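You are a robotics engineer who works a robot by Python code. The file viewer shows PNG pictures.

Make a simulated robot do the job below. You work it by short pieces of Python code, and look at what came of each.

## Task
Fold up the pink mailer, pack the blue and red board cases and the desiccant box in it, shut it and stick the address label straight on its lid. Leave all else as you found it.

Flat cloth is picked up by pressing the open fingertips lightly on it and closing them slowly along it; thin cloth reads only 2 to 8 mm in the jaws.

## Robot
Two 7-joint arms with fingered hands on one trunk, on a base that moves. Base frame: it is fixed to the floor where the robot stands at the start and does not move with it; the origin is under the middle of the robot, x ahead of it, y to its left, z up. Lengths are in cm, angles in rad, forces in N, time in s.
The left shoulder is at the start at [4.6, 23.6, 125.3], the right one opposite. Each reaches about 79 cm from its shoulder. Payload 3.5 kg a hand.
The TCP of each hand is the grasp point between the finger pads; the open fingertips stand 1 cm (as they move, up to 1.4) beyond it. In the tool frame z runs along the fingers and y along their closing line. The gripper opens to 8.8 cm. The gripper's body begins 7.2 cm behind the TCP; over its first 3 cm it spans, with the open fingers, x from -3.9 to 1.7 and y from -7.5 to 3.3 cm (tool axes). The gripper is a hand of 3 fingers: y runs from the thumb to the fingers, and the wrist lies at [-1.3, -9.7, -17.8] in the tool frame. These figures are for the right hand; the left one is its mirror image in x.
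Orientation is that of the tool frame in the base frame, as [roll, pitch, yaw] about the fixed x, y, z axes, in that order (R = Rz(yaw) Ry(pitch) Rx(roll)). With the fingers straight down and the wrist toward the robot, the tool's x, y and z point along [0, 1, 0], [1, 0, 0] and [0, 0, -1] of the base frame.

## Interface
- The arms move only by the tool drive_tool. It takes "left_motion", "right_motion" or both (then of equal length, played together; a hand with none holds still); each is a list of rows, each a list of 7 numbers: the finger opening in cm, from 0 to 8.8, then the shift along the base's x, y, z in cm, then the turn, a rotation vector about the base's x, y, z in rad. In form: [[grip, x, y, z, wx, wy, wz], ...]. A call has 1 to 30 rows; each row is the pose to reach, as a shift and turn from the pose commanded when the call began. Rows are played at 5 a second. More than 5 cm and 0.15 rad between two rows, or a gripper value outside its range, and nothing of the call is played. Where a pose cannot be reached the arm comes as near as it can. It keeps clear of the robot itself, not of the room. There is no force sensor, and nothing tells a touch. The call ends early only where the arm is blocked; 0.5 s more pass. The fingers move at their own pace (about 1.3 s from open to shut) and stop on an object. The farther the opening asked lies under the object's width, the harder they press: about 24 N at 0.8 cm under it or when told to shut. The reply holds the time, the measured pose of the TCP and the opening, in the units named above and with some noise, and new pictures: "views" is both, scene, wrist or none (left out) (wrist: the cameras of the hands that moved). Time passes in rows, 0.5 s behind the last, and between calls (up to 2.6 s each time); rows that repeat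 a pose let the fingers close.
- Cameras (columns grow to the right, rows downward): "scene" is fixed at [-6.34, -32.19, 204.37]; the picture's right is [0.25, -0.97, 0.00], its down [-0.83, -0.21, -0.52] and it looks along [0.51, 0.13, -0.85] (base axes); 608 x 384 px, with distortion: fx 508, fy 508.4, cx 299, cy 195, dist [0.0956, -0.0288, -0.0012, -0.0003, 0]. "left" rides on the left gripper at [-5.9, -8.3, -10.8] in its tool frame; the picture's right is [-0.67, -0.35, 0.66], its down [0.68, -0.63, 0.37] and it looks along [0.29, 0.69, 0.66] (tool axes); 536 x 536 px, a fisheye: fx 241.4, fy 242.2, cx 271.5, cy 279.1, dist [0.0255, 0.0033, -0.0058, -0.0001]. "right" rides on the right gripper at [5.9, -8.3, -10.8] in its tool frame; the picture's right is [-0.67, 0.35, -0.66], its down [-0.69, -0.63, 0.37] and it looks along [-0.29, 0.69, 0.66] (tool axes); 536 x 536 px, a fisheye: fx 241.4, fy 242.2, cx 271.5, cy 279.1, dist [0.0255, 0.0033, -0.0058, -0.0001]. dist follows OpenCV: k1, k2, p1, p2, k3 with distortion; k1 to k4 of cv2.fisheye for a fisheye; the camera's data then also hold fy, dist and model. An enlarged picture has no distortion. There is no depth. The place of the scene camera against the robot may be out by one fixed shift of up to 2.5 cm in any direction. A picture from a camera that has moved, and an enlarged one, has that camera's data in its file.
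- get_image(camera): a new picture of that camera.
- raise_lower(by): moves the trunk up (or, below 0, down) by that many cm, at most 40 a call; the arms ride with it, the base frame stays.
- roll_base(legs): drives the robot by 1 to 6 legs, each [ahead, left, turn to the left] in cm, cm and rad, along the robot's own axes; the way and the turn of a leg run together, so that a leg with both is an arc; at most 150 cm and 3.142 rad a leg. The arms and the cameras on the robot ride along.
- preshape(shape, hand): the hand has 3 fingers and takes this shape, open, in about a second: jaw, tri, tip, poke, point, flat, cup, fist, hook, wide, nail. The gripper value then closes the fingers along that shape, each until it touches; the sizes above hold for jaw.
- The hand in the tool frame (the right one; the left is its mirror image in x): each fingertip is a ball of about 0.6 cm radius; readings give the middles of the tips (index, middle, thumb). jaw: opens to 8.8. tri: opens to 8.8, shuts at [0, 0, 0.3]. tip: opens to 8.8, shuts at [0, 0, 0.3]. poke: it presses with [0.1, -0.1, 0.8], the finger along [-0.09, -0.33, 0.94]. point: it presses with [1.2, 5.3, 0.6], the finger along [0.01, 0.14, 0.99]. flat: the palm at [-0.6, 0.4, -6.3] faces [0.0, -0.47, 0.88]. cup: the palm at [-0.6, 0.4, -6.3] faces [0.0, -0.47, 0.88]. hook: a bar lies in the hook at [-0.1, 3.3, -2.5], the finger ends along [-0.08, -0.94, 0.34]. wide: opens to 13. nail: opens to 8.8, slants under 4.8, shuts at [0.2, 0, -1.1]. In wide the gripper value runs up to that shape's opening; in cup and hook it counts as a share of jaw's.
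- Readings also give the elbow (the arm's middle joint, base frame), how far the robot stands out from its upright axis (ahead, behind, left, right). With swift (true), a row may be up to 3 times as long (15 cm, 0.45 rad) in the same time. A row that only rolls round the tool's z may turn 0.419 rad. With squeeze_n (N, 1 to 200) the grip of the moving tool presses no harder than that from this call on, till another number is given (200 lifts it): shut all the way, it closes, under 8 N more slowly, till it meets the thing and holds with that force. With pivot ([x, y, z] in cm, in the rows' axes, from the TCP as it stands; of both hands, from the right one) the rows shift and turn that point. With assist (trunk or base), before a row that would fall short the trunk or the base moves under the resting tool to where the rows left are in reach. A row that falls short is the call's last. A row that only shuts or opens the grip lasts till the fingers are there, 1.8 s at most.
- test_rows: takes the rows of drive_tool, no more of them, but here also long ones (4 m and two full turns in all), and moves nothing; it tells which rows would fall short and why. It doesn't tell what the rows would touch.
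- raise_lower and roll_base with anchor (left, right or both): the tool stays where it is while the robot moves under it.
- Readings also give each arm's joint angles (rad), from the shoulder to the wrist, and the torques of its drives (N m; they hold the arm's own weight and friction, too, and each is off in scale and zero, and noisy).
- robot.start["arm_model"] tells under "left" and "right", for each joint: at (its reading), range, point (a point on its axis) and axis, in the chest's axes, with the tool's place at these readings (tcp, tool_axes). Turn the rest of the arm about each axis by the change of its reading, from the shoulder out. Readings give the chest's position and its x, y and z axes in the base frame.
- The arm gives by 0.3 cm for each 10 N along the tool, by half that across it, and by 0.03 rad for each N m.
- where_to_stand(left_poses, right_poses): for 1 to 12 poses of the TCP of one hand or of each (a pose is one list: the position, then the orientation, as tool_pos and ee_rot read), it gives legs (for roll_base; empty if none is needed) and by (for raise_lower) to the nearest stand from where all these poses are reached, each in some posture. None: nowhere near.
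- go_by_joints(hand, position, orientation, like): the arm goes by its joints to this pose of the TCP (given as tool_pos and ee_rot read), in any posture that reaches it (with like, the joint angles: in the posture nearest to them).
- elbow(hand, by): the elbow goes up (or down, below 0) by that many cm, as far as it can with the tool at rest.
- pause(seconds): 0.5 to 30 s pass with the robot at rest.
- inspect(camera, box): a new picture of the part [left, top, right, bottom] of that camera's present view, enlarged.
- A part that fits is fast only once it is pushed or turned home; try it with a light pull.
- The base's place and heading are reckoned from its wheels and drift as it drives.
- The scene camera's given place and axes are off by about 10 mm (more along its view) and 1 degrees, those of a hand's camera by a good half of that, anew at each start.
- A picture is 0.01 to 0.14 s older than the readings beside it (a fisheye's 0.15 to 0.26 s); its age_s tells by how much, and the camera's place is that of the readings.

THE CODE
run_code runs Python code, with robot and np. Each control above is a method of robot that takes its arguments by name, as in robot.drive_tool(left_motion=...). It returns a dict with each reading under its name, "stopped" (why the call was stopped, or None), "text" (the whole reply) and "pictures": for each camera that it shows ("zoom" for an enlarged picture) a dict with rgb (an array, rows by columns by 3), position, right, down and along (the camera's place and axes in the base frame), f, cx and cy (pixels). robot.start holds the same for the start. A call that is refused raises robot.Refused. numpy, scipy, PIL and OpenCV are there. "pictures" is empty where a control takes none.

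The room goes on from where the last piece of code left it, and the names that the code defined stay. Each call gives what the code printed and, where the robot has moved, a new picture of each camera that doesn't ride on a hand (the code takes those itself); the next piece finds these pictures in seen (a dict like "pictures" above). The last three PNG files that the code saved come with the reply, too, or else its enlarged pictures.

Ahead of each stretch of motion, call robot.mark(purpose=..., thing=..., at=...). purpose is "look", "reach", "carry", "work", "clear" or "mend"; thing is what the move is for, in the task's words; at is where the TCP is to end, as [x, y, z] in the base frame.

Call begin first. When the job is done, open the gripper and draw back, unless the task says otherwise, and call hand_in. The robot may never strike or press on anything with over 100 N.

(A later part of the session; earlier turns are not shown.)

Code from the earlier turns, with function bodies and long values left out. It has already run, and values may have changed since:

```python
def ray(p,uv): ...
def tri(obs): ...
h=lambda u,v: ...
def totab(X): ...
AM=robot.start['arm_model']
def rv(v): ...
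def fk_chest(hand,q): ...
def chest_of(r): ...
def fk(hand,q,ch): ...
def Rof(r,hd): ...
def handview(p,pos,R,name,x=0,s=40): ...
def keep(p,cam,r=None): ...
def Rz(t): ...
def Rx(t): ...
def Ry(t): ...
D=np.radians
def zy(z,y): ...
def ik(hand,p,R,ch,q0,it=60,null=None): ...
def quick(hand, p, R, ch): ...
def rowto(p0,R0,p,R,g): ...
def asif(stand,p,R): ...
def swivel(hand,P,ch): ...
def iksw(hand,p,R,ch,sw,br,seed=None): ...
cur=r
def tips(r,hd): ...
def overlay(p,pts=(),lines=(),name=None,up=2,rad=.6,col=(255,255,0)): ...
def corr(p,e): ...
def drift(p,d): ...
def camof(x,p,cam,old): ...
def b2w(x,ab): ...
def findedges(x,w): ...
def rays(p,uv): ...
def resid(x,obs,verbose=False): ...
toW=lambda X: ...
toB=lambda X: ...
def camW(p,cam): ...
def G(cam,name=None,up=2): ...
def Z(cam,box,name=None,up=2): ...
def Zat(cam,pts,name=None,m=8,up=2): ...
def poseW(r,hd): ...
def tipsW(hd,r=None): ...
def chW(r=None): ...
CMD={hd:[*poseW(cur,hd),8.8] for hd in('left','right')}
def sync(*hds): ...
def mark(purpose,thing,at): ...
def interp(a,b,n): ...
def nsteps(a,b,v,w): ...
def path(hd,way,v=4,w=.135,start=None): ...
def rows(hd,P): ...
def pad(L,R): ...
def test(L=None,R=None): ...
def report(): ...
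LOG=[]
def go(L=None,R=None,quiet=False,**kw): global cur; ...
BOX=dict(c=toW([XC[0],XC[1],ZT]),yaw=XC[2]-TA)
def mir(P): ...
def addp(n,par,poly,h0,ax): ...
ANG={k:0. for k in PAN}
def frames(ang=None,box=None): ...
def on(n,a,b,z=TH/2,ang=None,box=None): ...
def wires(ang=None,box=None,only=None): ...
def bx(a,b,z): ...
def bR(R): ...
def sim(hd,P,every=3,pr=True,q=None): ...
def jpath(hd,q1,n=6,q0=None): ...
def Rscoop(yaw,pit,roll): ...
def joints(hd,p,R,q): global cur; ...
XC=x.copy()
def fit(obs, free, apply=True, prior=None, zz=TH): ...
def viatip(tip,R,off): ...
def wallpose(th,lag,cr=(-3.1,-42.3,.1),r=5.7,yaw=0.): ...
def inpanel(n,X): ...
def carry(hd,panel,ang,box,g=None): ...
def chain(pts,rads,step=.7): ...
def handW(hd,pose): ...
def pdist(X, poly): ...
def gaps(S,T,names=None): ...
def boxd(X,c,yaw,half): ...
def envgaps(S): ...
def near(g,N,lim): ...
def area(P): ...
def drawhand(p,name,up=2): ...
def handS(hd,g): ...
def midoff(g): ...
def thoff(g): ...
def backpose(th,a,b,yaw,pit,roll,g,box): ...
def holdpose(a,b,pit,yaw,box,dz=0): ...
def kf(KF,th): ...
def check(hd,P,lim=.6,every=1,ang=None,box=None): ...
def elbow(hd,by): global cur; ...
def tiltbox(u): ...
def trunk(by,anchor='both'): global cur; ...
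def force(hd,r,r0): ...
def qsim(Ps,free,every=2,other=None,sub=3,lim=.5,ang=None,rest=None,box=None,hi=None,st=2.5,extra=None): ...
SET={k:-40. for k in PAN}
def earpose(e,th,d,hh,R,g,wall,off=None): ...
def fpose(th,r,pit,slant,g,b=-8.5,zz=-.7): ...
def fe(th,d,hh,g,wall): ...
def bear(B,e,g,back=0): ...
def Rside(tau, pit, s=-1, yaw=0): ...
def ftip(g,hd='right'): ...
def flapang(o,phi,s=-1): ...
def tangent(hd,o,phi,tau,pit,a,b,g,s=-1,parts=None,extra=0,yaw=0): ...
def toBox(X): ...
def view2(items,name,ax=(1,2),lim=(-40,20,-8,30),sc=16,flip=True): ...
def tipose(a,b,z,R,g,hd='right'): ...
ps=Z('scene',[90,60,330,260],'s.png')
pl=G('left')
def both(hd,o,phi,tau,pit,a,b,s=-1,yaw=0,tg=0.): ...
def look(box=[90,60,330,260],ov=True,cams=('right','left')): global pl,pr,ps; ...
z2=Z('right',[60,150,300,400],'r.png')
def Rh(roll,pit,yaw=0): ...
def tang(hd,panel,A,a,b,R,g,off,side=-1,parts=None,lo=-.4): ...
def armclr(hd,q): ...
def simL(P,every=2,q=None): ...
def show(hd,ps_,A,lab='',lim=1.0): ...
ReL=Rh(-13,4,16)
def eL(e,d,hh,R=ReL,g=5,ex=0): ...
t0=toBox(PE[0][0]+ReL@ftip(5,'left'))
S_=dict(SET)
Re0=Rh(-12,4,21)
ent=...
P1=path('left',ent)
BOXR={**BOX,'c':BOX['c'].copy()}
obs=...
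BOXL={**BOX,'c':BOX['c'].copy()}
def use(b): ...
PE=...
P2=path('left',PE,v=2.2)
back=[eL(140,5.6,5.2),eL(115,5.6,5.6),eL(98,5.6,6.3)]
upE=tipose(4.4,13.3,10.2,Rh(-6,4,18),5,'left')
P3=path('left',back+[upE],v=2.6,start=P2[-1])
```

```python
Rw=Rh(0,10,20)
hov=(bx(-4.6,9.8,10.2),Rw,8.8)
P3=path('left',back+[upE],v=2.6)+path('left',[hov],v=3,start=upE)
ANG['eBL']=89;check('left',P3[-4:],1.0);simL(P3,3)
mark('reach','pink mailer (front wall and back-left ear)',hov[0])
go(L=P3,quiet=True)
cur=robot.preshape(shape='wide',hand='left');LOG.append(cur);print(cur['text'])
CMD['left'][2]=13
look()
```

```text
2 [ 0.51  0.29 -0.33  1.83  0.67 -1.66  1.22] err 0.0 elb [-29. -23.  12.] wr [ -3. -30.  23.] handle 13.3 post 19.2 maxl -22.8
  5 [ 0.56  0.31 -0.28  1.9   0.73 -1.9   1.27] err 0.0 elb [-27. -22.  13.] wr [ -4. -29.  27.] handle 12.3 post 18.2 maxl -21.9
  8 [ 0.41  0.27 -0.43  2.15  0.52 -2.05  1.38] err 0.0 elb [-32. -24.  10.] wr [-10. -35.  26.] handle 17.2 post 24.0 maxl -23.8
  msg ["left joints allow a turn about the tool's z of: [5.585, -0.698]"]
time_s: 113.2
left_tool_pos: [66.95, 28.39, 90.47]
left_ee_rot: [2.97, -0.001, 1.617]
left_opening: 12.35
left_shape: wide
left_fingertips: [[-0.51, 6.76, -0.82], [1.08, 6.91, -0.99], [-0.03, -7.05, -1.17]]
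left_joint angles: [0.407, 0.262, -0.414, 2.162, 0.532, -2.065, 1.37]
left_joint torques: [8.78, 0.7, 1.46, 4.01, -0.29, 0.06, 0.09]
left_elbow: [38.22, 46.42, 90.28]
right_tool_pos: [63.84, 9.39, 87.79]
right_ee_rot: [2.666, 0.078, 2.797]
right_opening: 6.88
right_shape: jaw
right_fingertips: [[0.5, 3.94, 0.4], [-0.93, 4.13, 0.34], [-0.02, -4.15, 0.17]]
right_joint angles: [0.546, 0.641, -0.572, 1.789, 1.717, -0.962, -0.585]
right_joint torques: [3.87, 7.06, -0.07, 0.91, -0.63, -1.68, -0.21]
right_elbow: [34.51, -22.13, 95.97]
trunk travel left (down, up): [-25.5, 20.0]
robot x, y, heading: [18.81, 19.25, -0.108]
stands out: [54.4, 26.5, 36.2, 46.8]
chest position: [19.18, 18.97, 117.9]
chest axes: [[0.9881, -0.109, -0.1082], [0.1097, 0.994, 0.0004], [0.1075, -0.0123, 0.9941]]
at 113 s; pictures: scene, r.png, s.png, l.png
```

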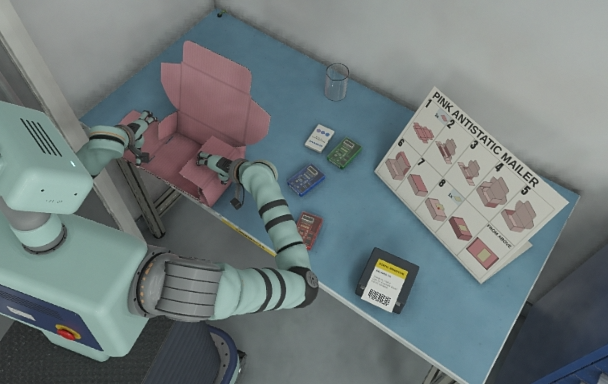

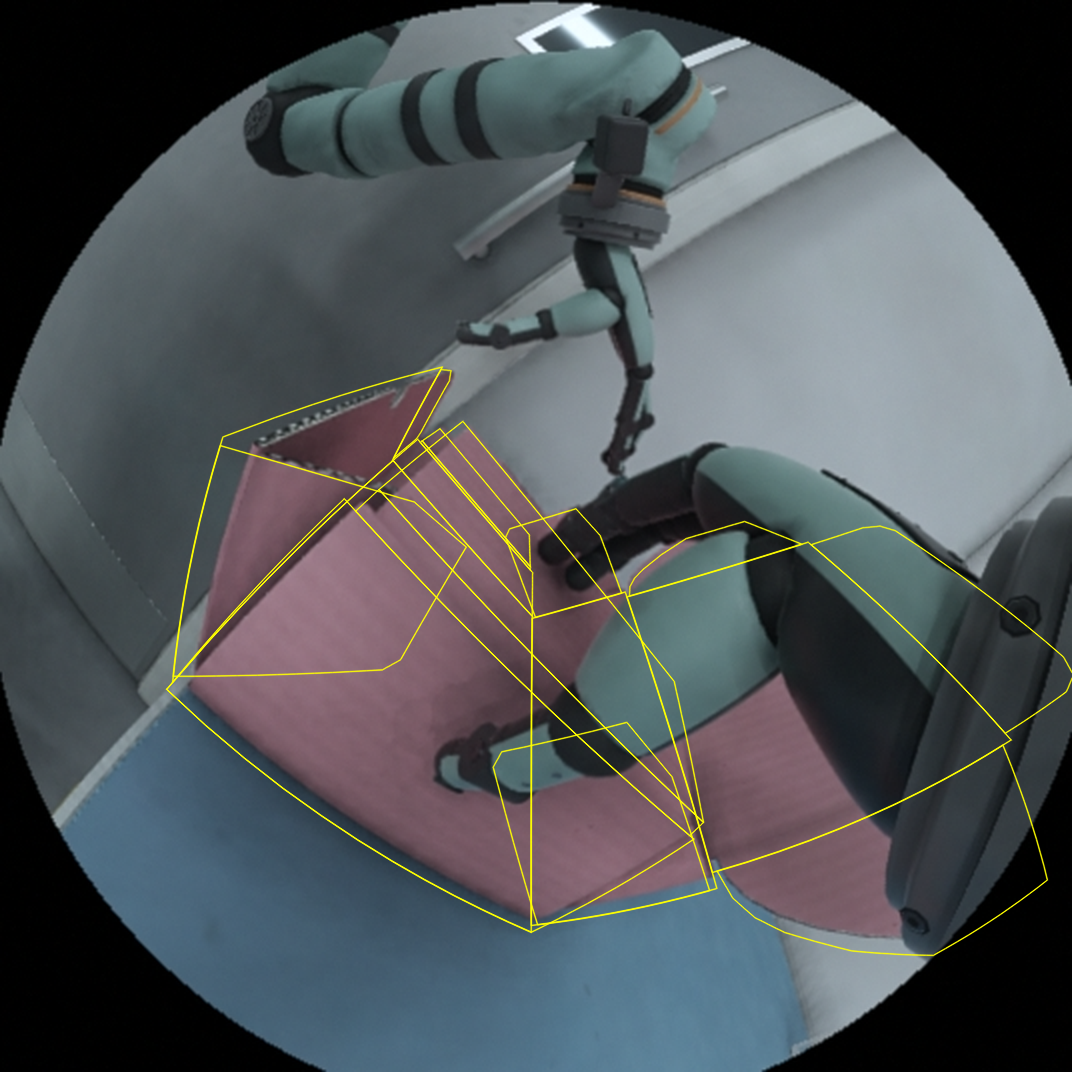

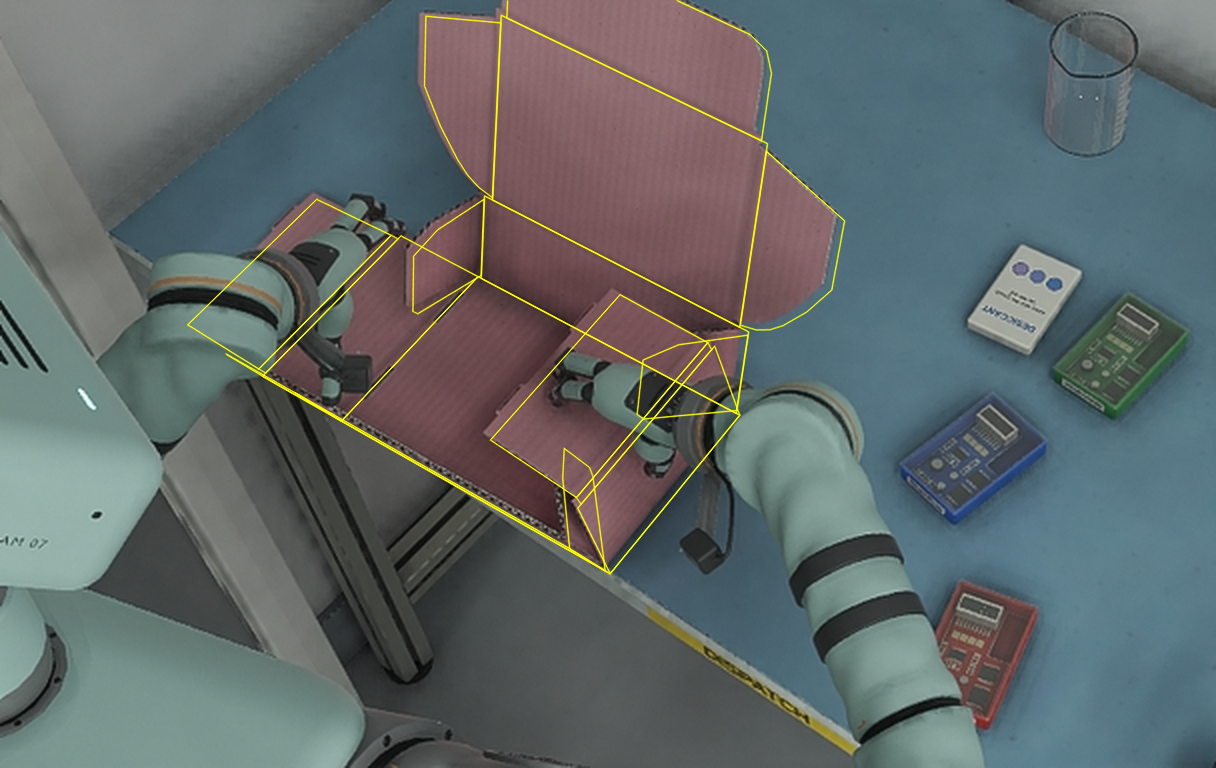

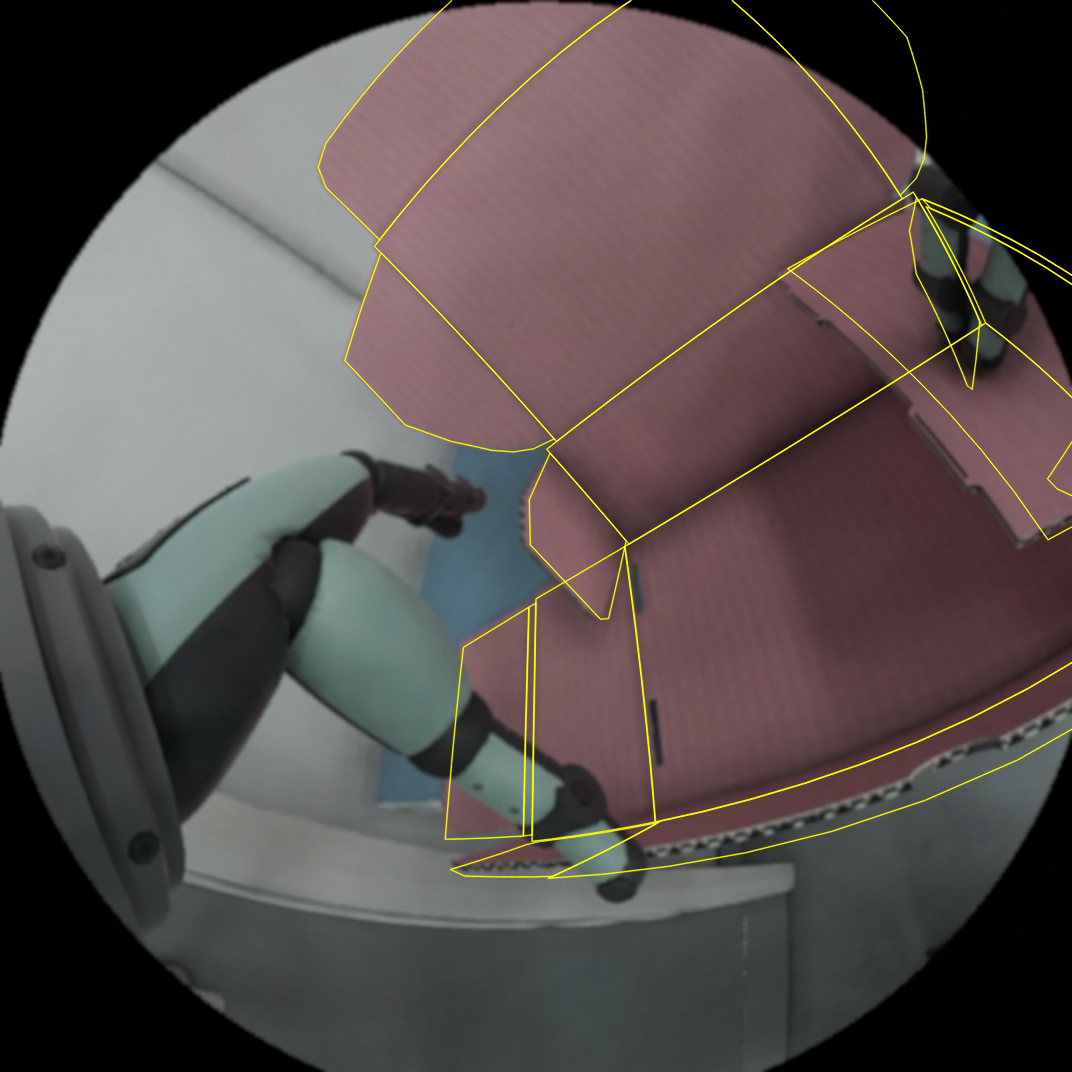

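```python
r_=robot.get_image(camera='left');print({k:v for k,v in r_.items() if k.startswith('left_')})
z3=Z('left',[190,190,370,370]);z4=Z('left',[200,330,420,480])
overlay(z3,pts=tipsW('left'),name='l.png');overlay(z4,pts=tipsW('left'),name='r.png')
z1=Z('scene',[140,95,200,145]);overlay(z1,pts=tipsW('left'),name='s.png');
print(toBox(tipsW('left')))
```

```text
{}
[[  1.79  11.61  12.43]
 [  1.36  13.15  12.63]
 [-11.22   7.39  10.42]]
at 113 s; pictures: l.png, r.png, s.png
```

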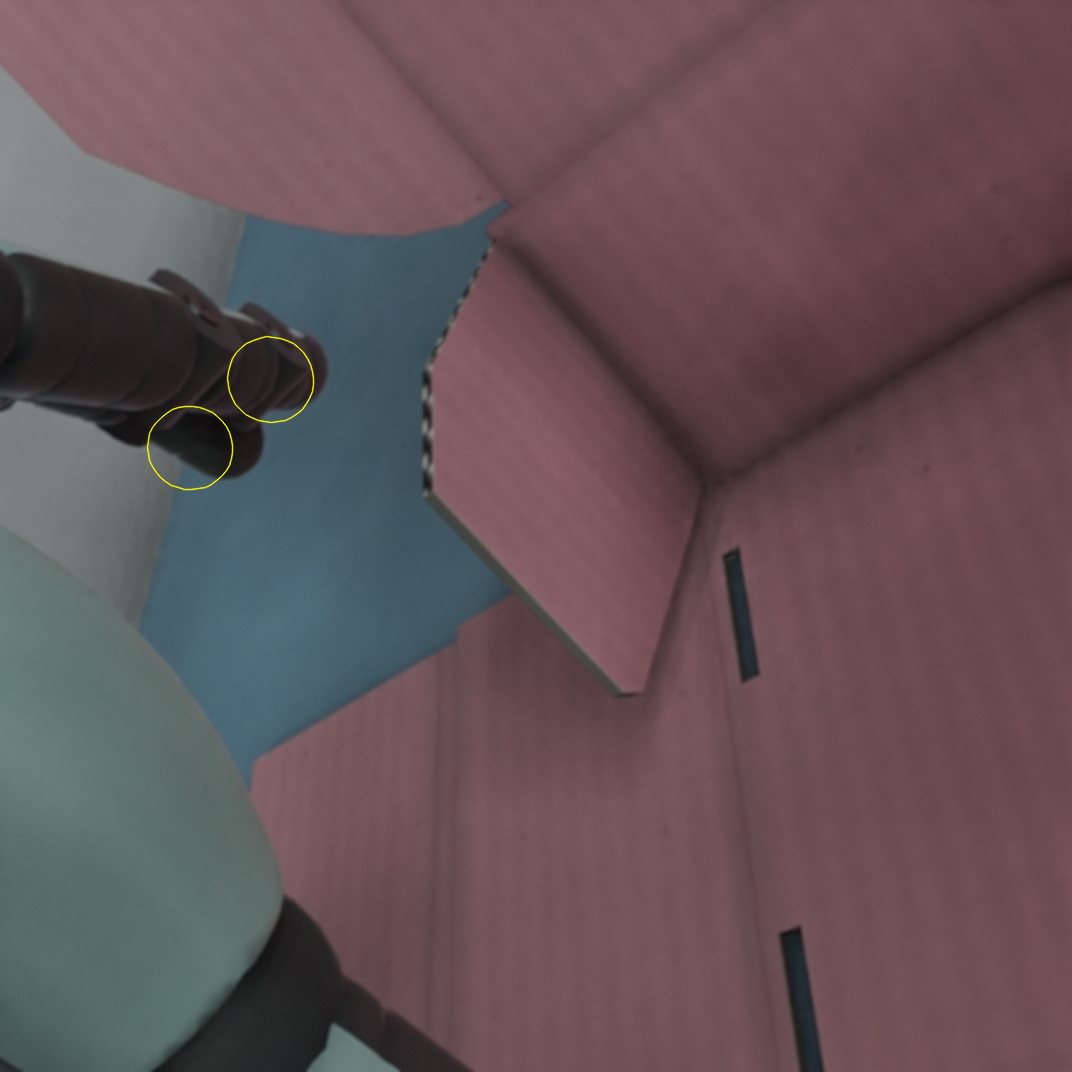

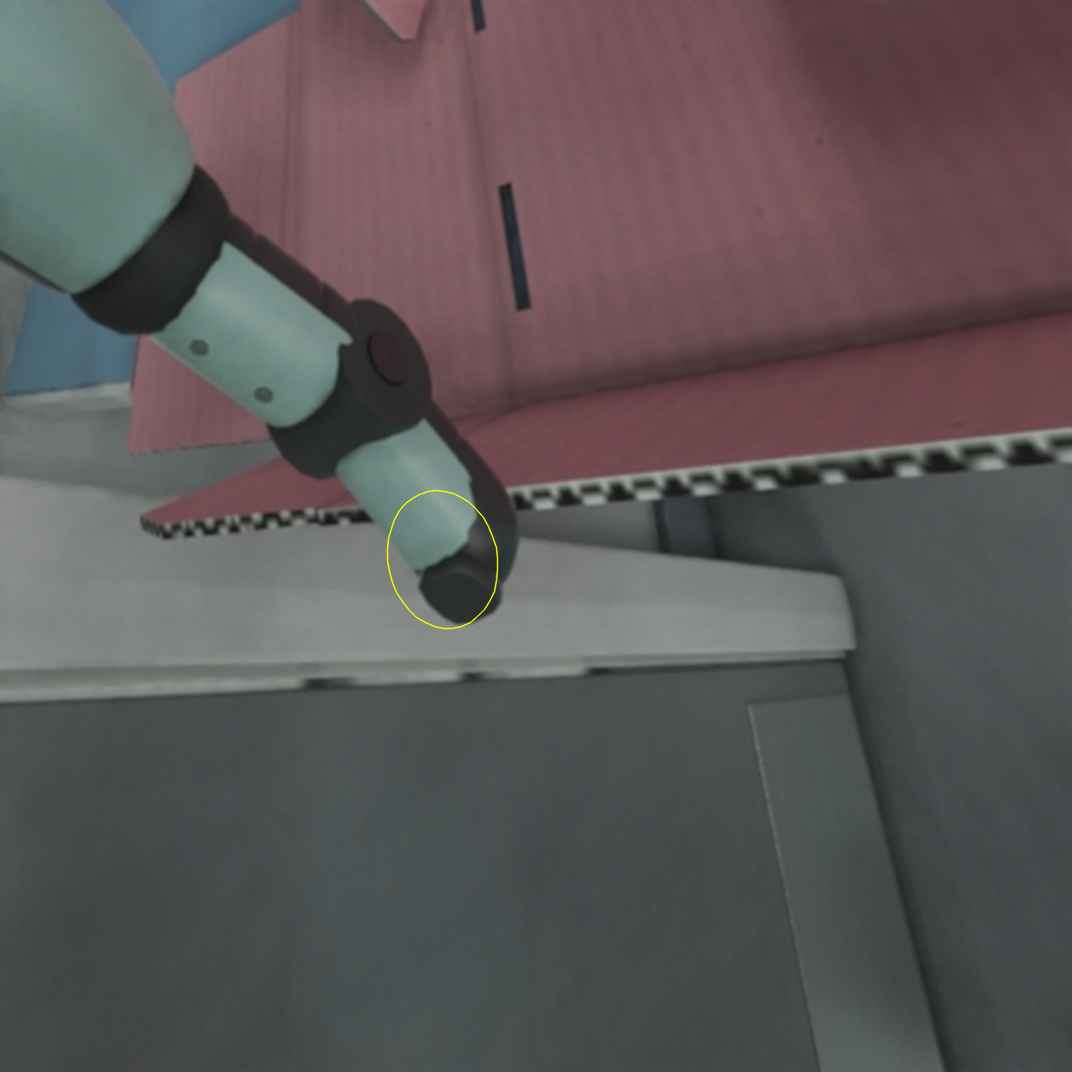

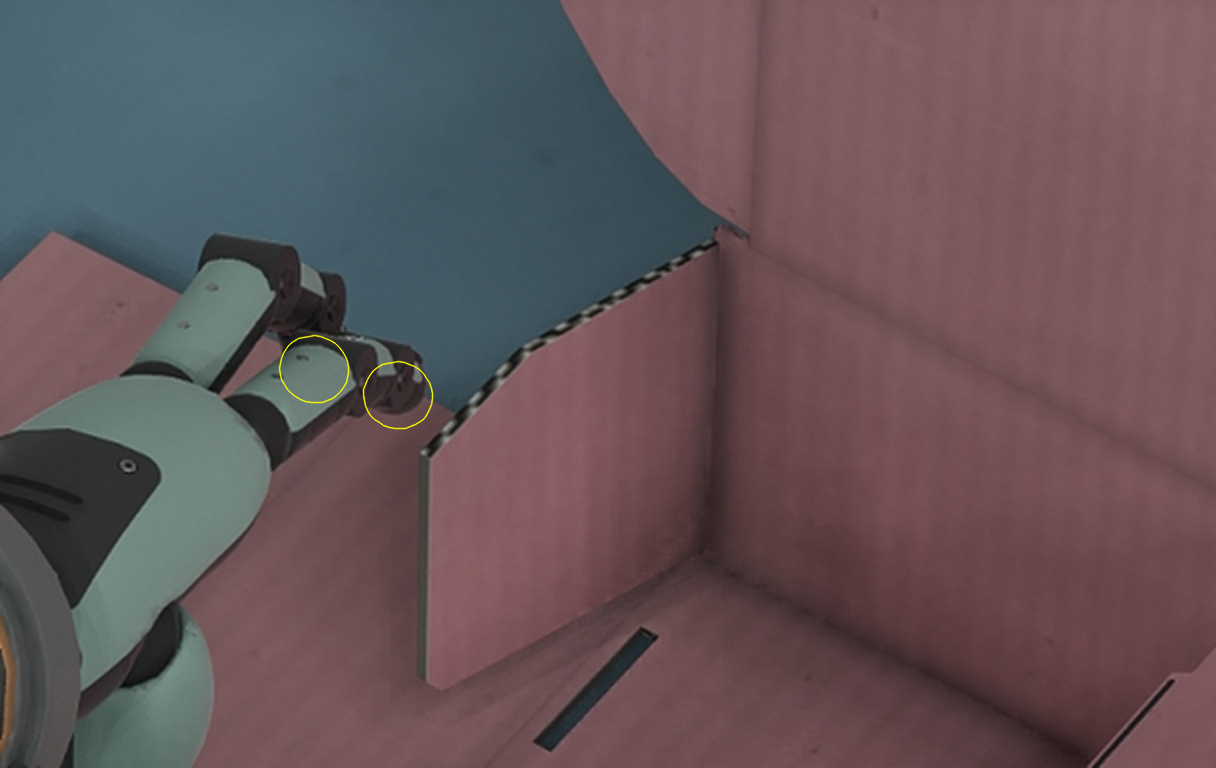

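```python
for r in LOG[-5:]: print(r['time_s'],r['left_opening'],r['left_fingertips'])
pe=obs[0][0];re_=LOG[-4];ro=LOG[-3]
pE,RE=poseW(re_,'left')
tl=np.array(ro['left_fingertips'])
FT=[(pe,(521,570),pE+RE@tl[0]),(pe,(490,594),pE+RE@tl[1]),(pe,(590,738),pE+RE@np.array(re_['left_fingertips'])[2])]
o_old=list(obs)
o_new=[(z3,(427,494),'eBL',14.05,20.05,.1),(z3,(428,372),'eBL',15.2,17.5,.1),(z3,(492,241),'eBL',15.6,12.28,.1),(z3,(731,550),'base',5.95,11.95),(z3,(751,678),'base',2.65,11.95),(z3,(790,930),'base',-2.65,11.95),(z3,(705,490),'base',8.07,12.28),(z3,(253,762),'iL',7.52,28.72),(z3,(457,630),'oL',8.17,20.45),(z3,(85,151),'wL',22.75,18.33),
(z4,(523,308),'base',-5.95,11.95),(z4,(128,452),'iL',-7.52,28.72),(z4,(141,520),'eFL',-14.05,20.05,.1),(z4,(165,535),'eFL',-15.2,17.5,.1),(pl,(1020,547),'iR',-7.52,-28.72,0)]
o_s=[(z1,(425,452),'eBL',14.05,20.05,.1),(z1,(522,352),'eBL',15.2,17.5,.1),(z1,(716,240),'eBL',15.6,12.28,.1),(z1,(649,632),'base',5.95,11.95),(z1,(544,745),'base',2.65,11.95),(z1,(705,553),'base',8.07,12.28),(z1,(53,232),'iL',7.52,28.72),
(ps,(609,566),'oR',-8.17,-12.6,0),(ps,(838,213),'wR',28.55,-18.33),(ps,(419,13),'wL',28.55,18.33),(ps,(484,431),'iR',-7.52,-28.72,0)]
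def res(v,pr_=False):
    b={**BOXR,'c':np.array([v[6],v[7],0]),'yaw':D(v[8])};out=[]
    def add(o,X,left,w=1):
        p=corr(o[0],v[:6]*[1,1,1,.01,.01,.01]) if left else o[0]
        out.append(w*np.cross(X-p['position'],ray(p,h(*o[1]))))
    for O,e,left,w in((o_old,0,1,1),(o_new,v[10],1,1),(o_s,v[10],0,.8)):
        T=frames({'B':v[9],'eBL':e,'F':v[11]},b)
        for o in O: R,t=T[o[2]];add(o,R@[o[3],o[4],o[5] if len(o)>5 else .2]+t,left,w)
    for o in FT: add(o,o[2],1,1.5)
    if pr_: print(np.linalg.norm(out,axis=1))
    return np.r_[np.concatenate(out),v[:3]*.1,v[3:6]*.08]
from scipy.optimize import least_squares
v0=np.r_[np.zeros(6),7.3,-39.8,4,70.5,88,70];res(v0,1)
s_=least_squares(res,v0,loss='soft_l1',f_scale=.2);print(s_.x);res(s_.x,1);print(XC[11:17]*[1,1,1,100,100,100])
```

```text
105.4 0.0 [[-0.51, -0.35, 0.06], [0.99, 0.12, 0.18], [0.11, 0.66, -0.05]]
107.7 4.85 [[-0.5, 3.1, 0.36], [0.88, 3.1, 0.25], [0.05, -3.22, 0.28]]
110.1 4.96 [[-0.54, 3.03, 0.26], [0.88, 3.1, 0.25], [0.05, -3.22, 0.28]]
112.3 8.33 [[-0.56, 4.89, 0.19], [0.84, 4.95, 0.31], [0.05, -4.96, 0.16]]
113.2 12.35 [[-0.51, 6.76, -0.82], [1.08, 6.91, -0.99], [-0.03, -7.05, -1.17]]
[0.4  0.34 0.6  0.47 0.65 0.64 0.62 0.52 0.2  0.24 0.33 0.46 0.45 0.45 0.36 0.29 0.43 0.37 0.42 0.28 0.43 0.39 0.19 0.16 0.13 0.11 0.06 0.05 0.05 0.01 0.11
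 0.12 0.11 0.14 0.25 0.22 0.49]
[ -0.34  -0.06   0.22  -0.81   0.18  -0.03   7.24 -39.91   4.1   70.11  86.04  70.18]
[0.08 0.06 0.26 0.1  0.21 0.21 0.2  0.12 0.07 0.03 0.12 0.03 0.04 0.11 0.12 0.08 0.08 0.07 0.12 0.11 0.1  0.03 0.52 0.07 0.06 0.1  0.05 0.04 0.03 0.1  0.13
 0.15 0.13 0.21 0.23 0.45 0.01]
[ 0.39  0.    0.18 -0.14  0.92  0.49]
at 113 s; pictures: none, as the robot has not moved
```

```python
XC_old=XC.copy();XC[11:17]+=s_.x[:6]*[1,1,1,.01,.01,.01]
BOX.update(c=np.array([7.25,-39.85,0]),yaw=D(4.1));ANG.update(B=70.1,F=70.2,eBL=86)
z3=camW(z3['raw'],'left');z4=camW(z4['raw'],'left')
overlay(z3,pts=tipsW('left'),lines=wires(),name='l.png');overlay(z4,pts=tipsW('left'),lines=wires(),name='r.png')
# wide-hand tip model (left), by opening
GW=[0,4.9,8.4,12.35,13];
TW=np.array([[[-.5,.6,.3],[.9,.6,.3],[0,-.7,.3]],[[-.5,3.07,.33],[.88,3.1,.25],[.03,-3.22,.28]],[[-.54,4.8,.2],[.88,4.85,.3],[.03,-4.9,.15]],[[-.51,6.76,-.82],[1.08,6.91,-.99],[-.03,-7.05,-1.17]],[[-.51,7.05,-1.1],[1.1,7.2,-1.3],[0,-7.3,-1.4]]])
def wt(g): return np.array([[np.interp(g,GW,TW[:,i,j]) for j in range(3)] for i in range(3)])
for B_ in (70,80,90): print(B_,[toBox(on('eBL',8.17+hh,12.28+d,.1,{'B':B_})).round(2) for d,hh in((3,7.2),(5.22,7.05),(6.5,6.47),(7.77,5.88))],toBox(on('F',-15.8,7,0,{'F':B_})).round(2))
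print(toBox(tipsW('left')))
print(robot.test_rows(left_motion=[[13,0,0,0,0,0,0]])['text'])
```

```text
70 [array([ 7.82, 12.49,  7.89]), array([ 5.69, 12.64,  8.51]), array([ 4.29, 12.73,  8.4 ]), array([ 2.9 , 12.82,  8.28])] [-10.87   7.     7.24]
80 [array([ 6.47, 12.49,  7.71]), array([ 4.27, 12.64,  7.95]), array([ 2.91, 12.73,  7.6 ]), array([ 1.56, 12.82,  7.24])] [-9.59  7.    7.6 ]
90 [array([ 5.18, 12.49,  7.3 ]), array([ 2.96, 12.64,  7.15]), array([ 1.69, 12.73,  6.57]), array([ 0.42, 12.82,  5.98])] [-8.27  7.    7.73]
[[  1.55  11.1   12.43]
 [  1.12  12.63  12.63]
 [-11.47   6.9   10.42]]
every row is in reach
left fingertips at the last pose, as now bent (base frame): [[73.7, 28.0, 92.5], [73.7, 29.5, 92.6], [60.0, 27.9, 90.3]]
at 113 s; pictures: scene, l.png, r.png
```

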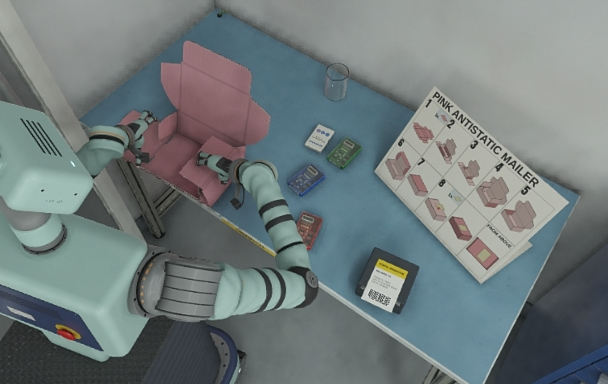

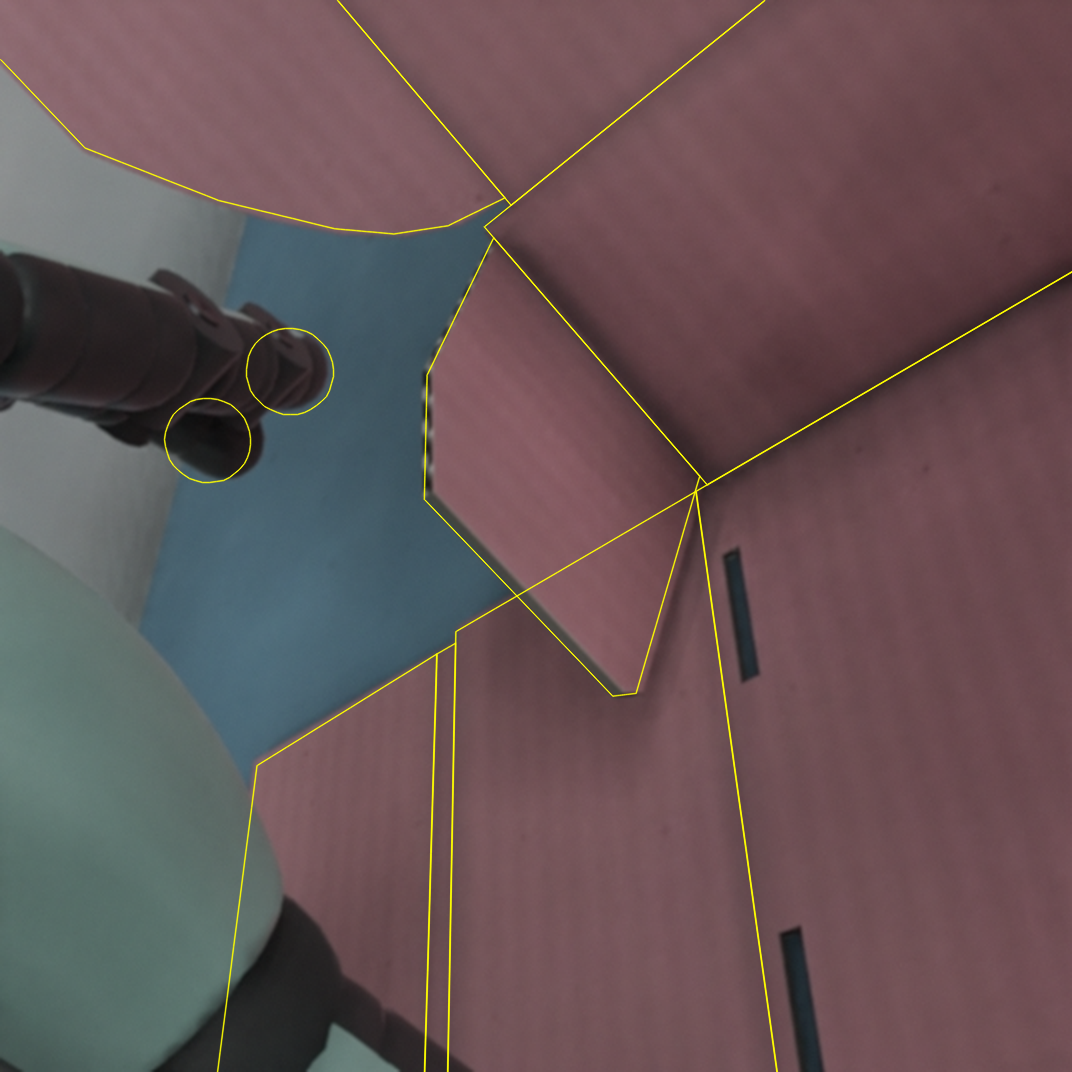

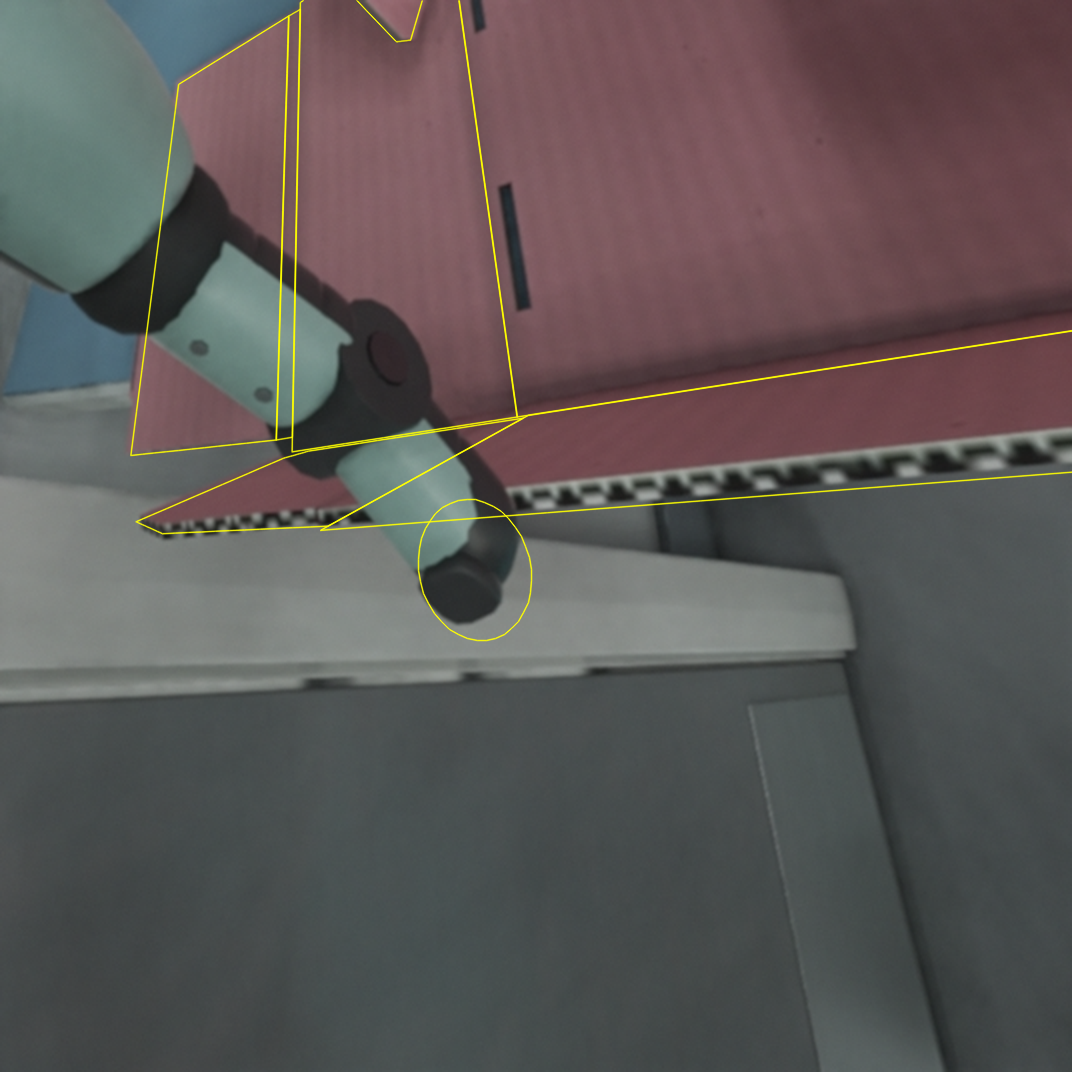

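```python
OFFL=np.array([.22,0.,.22])
def span(th,fm,g=None,roll=0):
    # left hand, wide: thumb tip centre th and the middle of the two fingertips fm (box frame)
    th=bx(*th);fm=bx(*fm);d=fm-th;L_=np.linalg.norm(d)
    if g is None:
        gs=np.linspace(5,13,161);g=float(gs[np.argmin([abs(np.linalg.norm(wt(x)[:2].mean(0)-wt(x)[2])-L_) for x in gs])])
    t=wt(g);u=t[:2].mean(0)-t[2];u/=np.linalg.norm(u);d=d/L_
    def fr(u,z):
        x=np.cross(u,z);x/=np.linalg.norm(x);return np.c_[x,u,np.cross(x,u)]
    R=rv(d*D(roll))@fr(d,np.array([0,0,-1.]))@fr(u,np.array([0,0,1.])).T
    return (th-R@t[2]-OFFL,R,g)
pA=span((-12.2,7.75,6.7),(1,12.6,10.0),13)
pB0=span((-10.6,7.85,6.85),(2.7,12.7,9.7),13)
pB=span((-9.3,7.9,6.95),(4.0,12.75,9.0),13)
for p_ in (pA,pB0,pB): print(toBox(p_[0]+OFFL+wt(13)@p_[1].T).round(2).tolist())
P=path('left',[(*pA,2.),(*pB0,1.2),(*pB,.9)])
P=[(p,R,13) for p,R,g in P];simL(P,2);print(len(P),AM['left']['range'])
mark('work','pink mailer (hold front wall and back-left ear)',pB[0])
go(L=P)
print(cur['left_fingertips'],toBox(tipsW('left')))
ANG['F']=88
def look2(b1=[140,95,250,215],b2=[190,190,400,400]):
    global z1,z2,z3
    z1=Z('scene',b1);z3=Z('left',b2);z2=G('right')
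    overlay(z1,lines=wires(),name='s.png');overlay(z3,pts=tipsW('left'),name='l.png');overlay(z2,lines=wires(),name='r.png')
look2()
```

```text
[[1.2, 11.82, 9.88], [0.77, 13.37, 10.12], [-12.2, 7.75, 6.7]]
[[2.9, 11.92, 9.58], [2.48, 13.47, 9.81], [-10.6, 7.85, 6.85]]
[[4.32, 12.01, 8.9], [3.91, 13.57, 9.13], [-9.3, 7.9, 6.95]]
  1 [ 0.33  0.39 -0.53  2.14  0.37 -1.81  1.39] err 0.0 elb [-35. -21.  10.] wr [-12. -34.  22.] handle 16.8 post 23.8 maxl -21.0
  3 [ 0.38  0.38 -0.5   2.07  0.42 -1.81  1.37] err 0.0 elb [-33. -21.  11.] wr [-10. -34.  22.] handle 15.8 post 22.7 maxl -21.2
  5 [ 0.43  0.35 -0.47  2.    0.49 -1.84  1.35] err 0.0 elb [-31. -22.  11.] wr [ -8. -33.  23.] handle 15.0 post 21.7 maxl -21.6
6 [[-1.15192, 2.96706], [-0.40143, 2.56563], [-2.56563, 2.56563], [0.03491, 2.51327], [-2.86234, 2.86234], [-2.86234, 2.86234], [-3.00197, 3.00197]]
  msg ["left joints allow a turn about the tool's z of: [5.411, -0.873]"]
t 115.0
  left W [  4.29 -29.88   6.72] err [ 0.26 -0.15  0.23] [-0.4  0.5 -0.4] open 12.99 elb [-31. -21.  11.] 
     q [0.442, 0.361, -0.463, 2.012, 0.529, -1.861, 1.358] tq [8.51, 1.13, 1.68, 2.54, -0.24, 0.5, 0.08]
  right W [  5.73 -49.7    7.63] err [-0.06  0.04  0.13] [ 0.9  0.1 -0.2] open 6.73 elb [-10. -90.  16.] 
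     q [0.55, 0.641, -0.574, 1.789, 1.712, -0.963, -0.581] tq [5.41, 6.24, 0.76, 2.17, -0.16, -1.11, -0.08]
[[-0.45, 6.95, -1.14], [1.0, 7.19, -1.21], [0.0, -7.13, -1.37]] [[ 4.27 11.85  8.86]
 [ 4.03 13.29  8.97]
 [-9.12  7.86  7.03]]
at 115 s; pictures: scene, s.png, l.png, r.png
```

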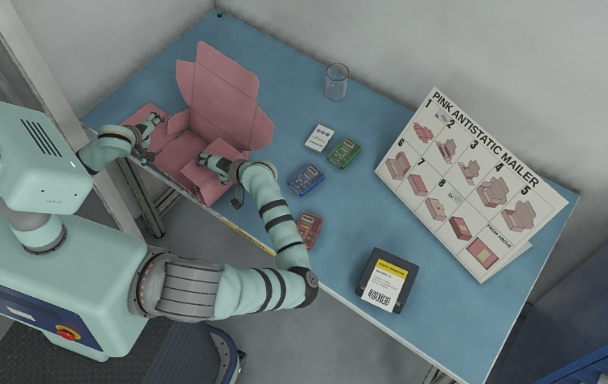

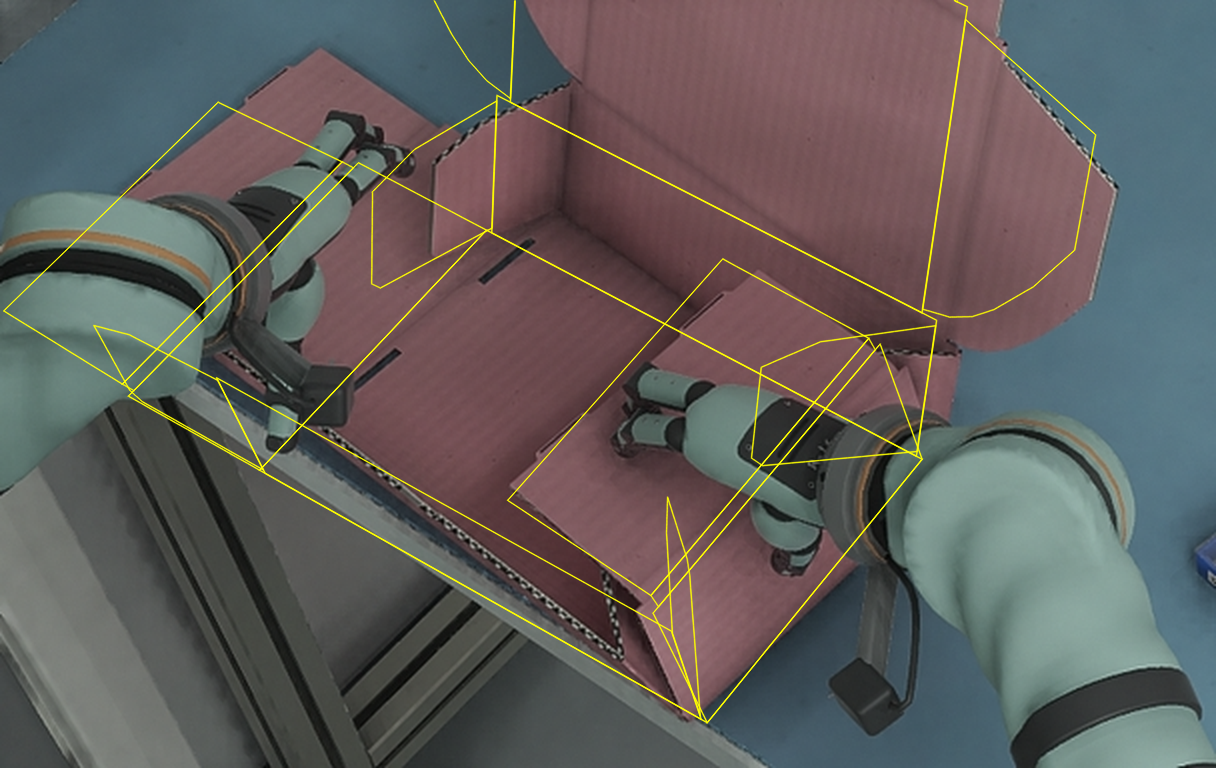

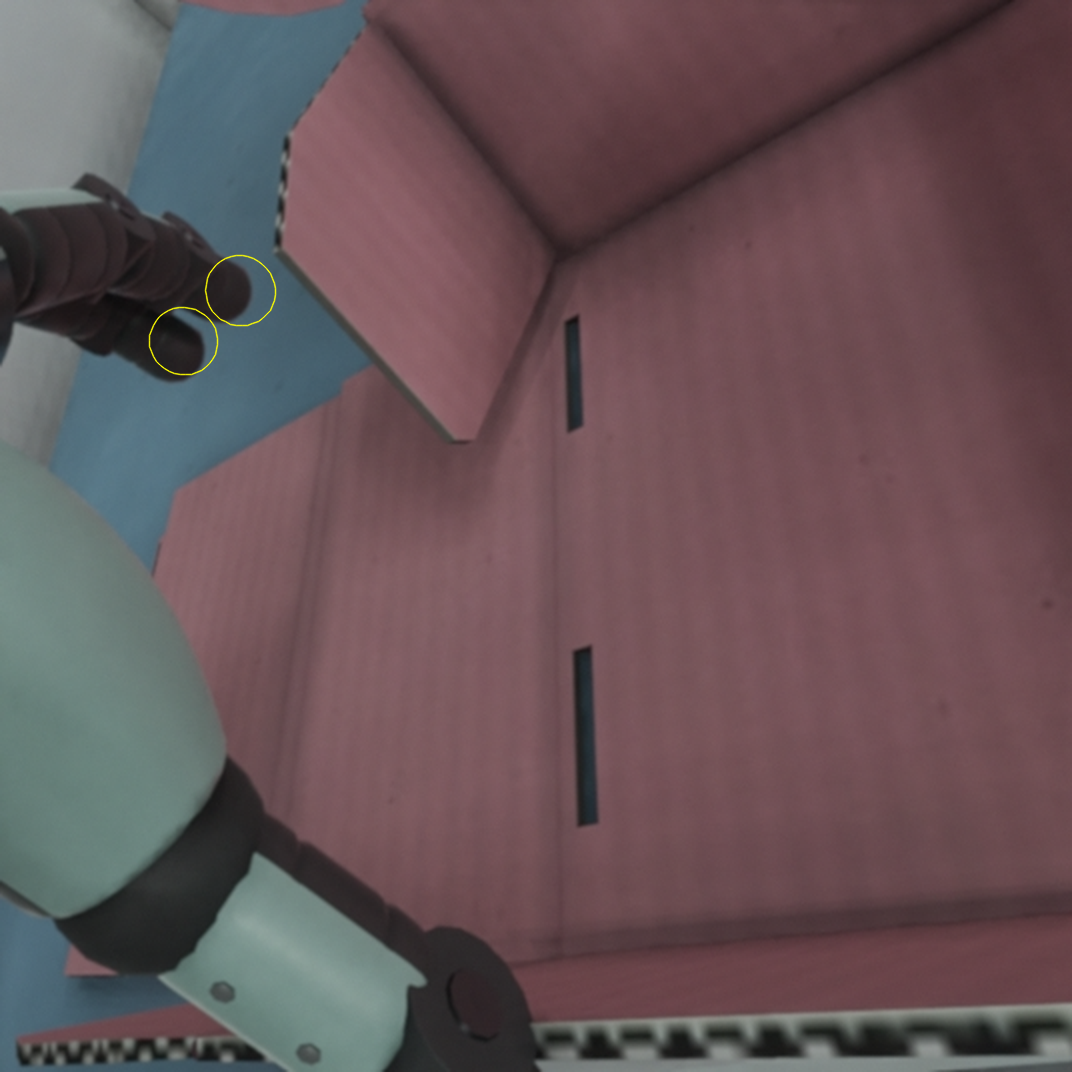

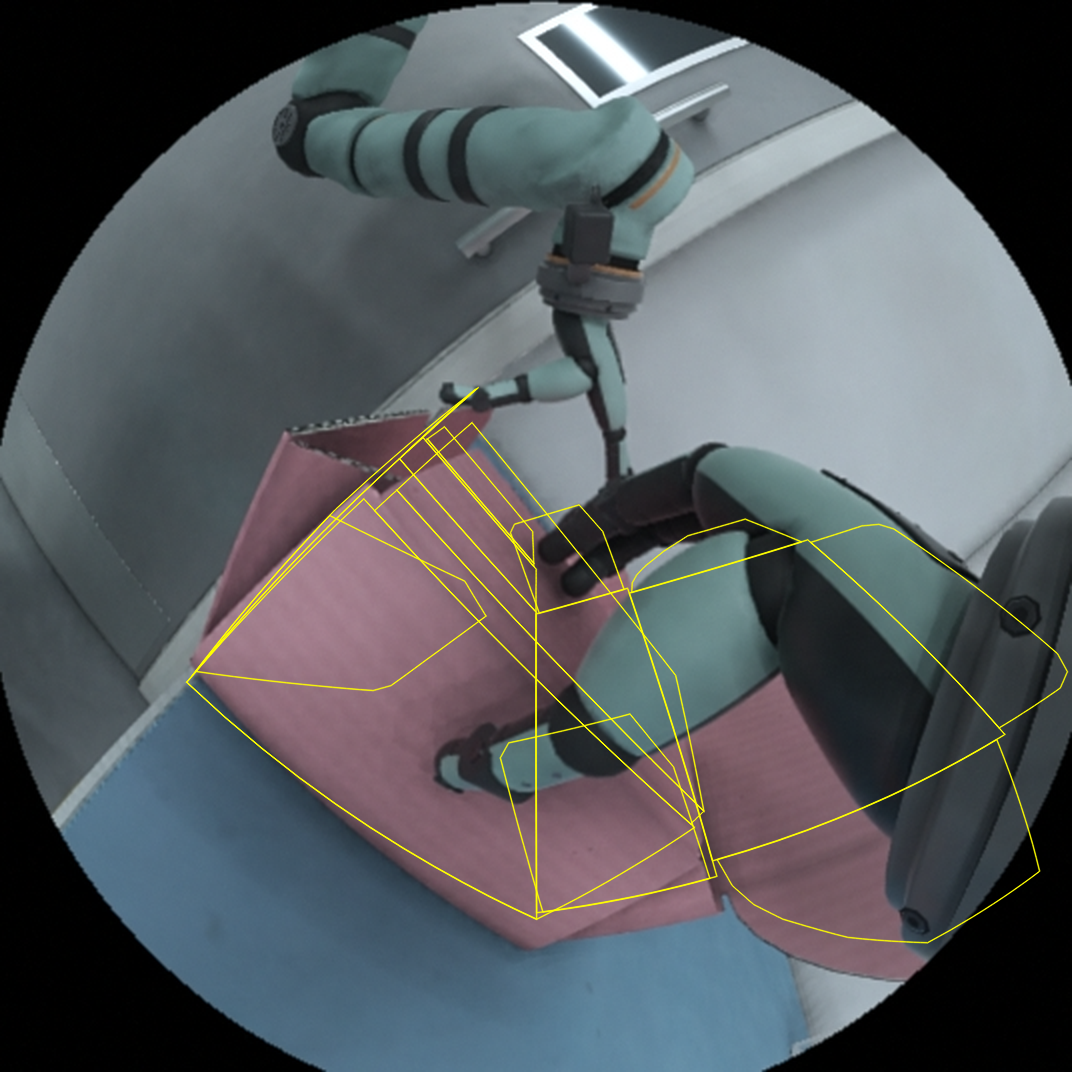

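```python
obs=[(z1,(435,163),'eBL',14.05,20.05,.1),(z1,(570,85),'eBL',15.6,12.28,.1),(z1,(532,241),'base',5.95,11.95),(z1,(483,282),'base',2.65,11.95),(z1,(398,351),'base',-2.65,11.95),(z1,(321,49),'iL',7.52,28.72),(z1,(1118,188),'wR',28.55,-18.33,.1),(z1,(1093,299),'wR',22.75,-18.33,.1),(z1,(961,352),'B',15.9,-12.28,.1),(z1,(622,658),'F',-15.8,-12.28,.1),(z1,(690,720),'oR',-8.17,-12.6,0),(z1,(638,616),'oR',-8.17,-20.45,0),(z1,(758,269),'iR',7.52,-28.72,0),(z1,(512,484),'iR',-7.52,-28.72,0),(z1,(906,365),'oR',8.17,-20.45,0),
(z3,(278,250),'eBL',14.05,20.05,.1),(z3,(287,139),'eBL',15.2,17.5,.1),(z3,(572,317),'base',5.95,11.95),(z3,(575,430),'base',2.65,11.95),(z3,(582,648),'base',-2.65,11.95),(z3,(588,825),'base',-5.95,11.95),(z3,(558,258),'base',8.07,12.28),(z3,(175,491),'iL',7.52,28.72),(z3,(17,1040),'eFL',-14.05,20.05,.1),
(z2,(192,660),'oR',-8.17,-12.6,0),(z2,(288,431),'F',-15.8,-12.28,0),(z2,(529,949),'oR',8.17,-12.6,0),(z2,(372,488),'oR',-8.17,-20.45,0)]
ANG['F']=70
fit(obs,['n','l','yaw','F','B','oR','iR','eBL'])
overlay(z1,lines=wires(),name='s.png');overlay(z3,lines=wires(),name='l.png');overlay(z2,lines=wires(),name='r.png')
print(toBox(tipsW('left')),toBox(tipsW('right')),cur['right_fingertips'])
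print([toBox(on(n,0,-b)).round(2) for n,b in(('oR',20.45),('mR',21.15),('iR',28.72))])
```

```text
{'n': 8.6, 'l': -40.3, 'yaw': -4.1, 'F': 75.1, 'B': 71.8, 'oR': 101.2, 'iR': 64.9, 'eBL': 86.4}
res [0.08 0.21 0.17 0.16 0.12 0.15 0.03 0.04 0.13 0.06 0.12 0.29 0.17 0.04 0.02 0.13 0.16 0.04 0.01 0.05 0.04 0.08 0.1  0.13 0.17 0.13 0.12 0.17]
[[  1.18  12.73   8.86]
 [  0.73  14.13   8.97]
 [-11.51   6.88   7.03]] [[ -3.16  -5.72   9.05]
 [ -1.73  -6.01   9.1 ]
 [ -1.65 -13.12   5.6 ]] [[0.47, 4.13, 0.46], [-0.92, 3.72, 0.32], [-0.02, -4.15, 0.17]]
[array([  0.  , -11.09,   7.8 ]), array([  0.  , -10.81,   8.45]), array([ 0.  , -3.23,  8.69])]
at 115 s; pictures: s.png, l.png, r.png
```

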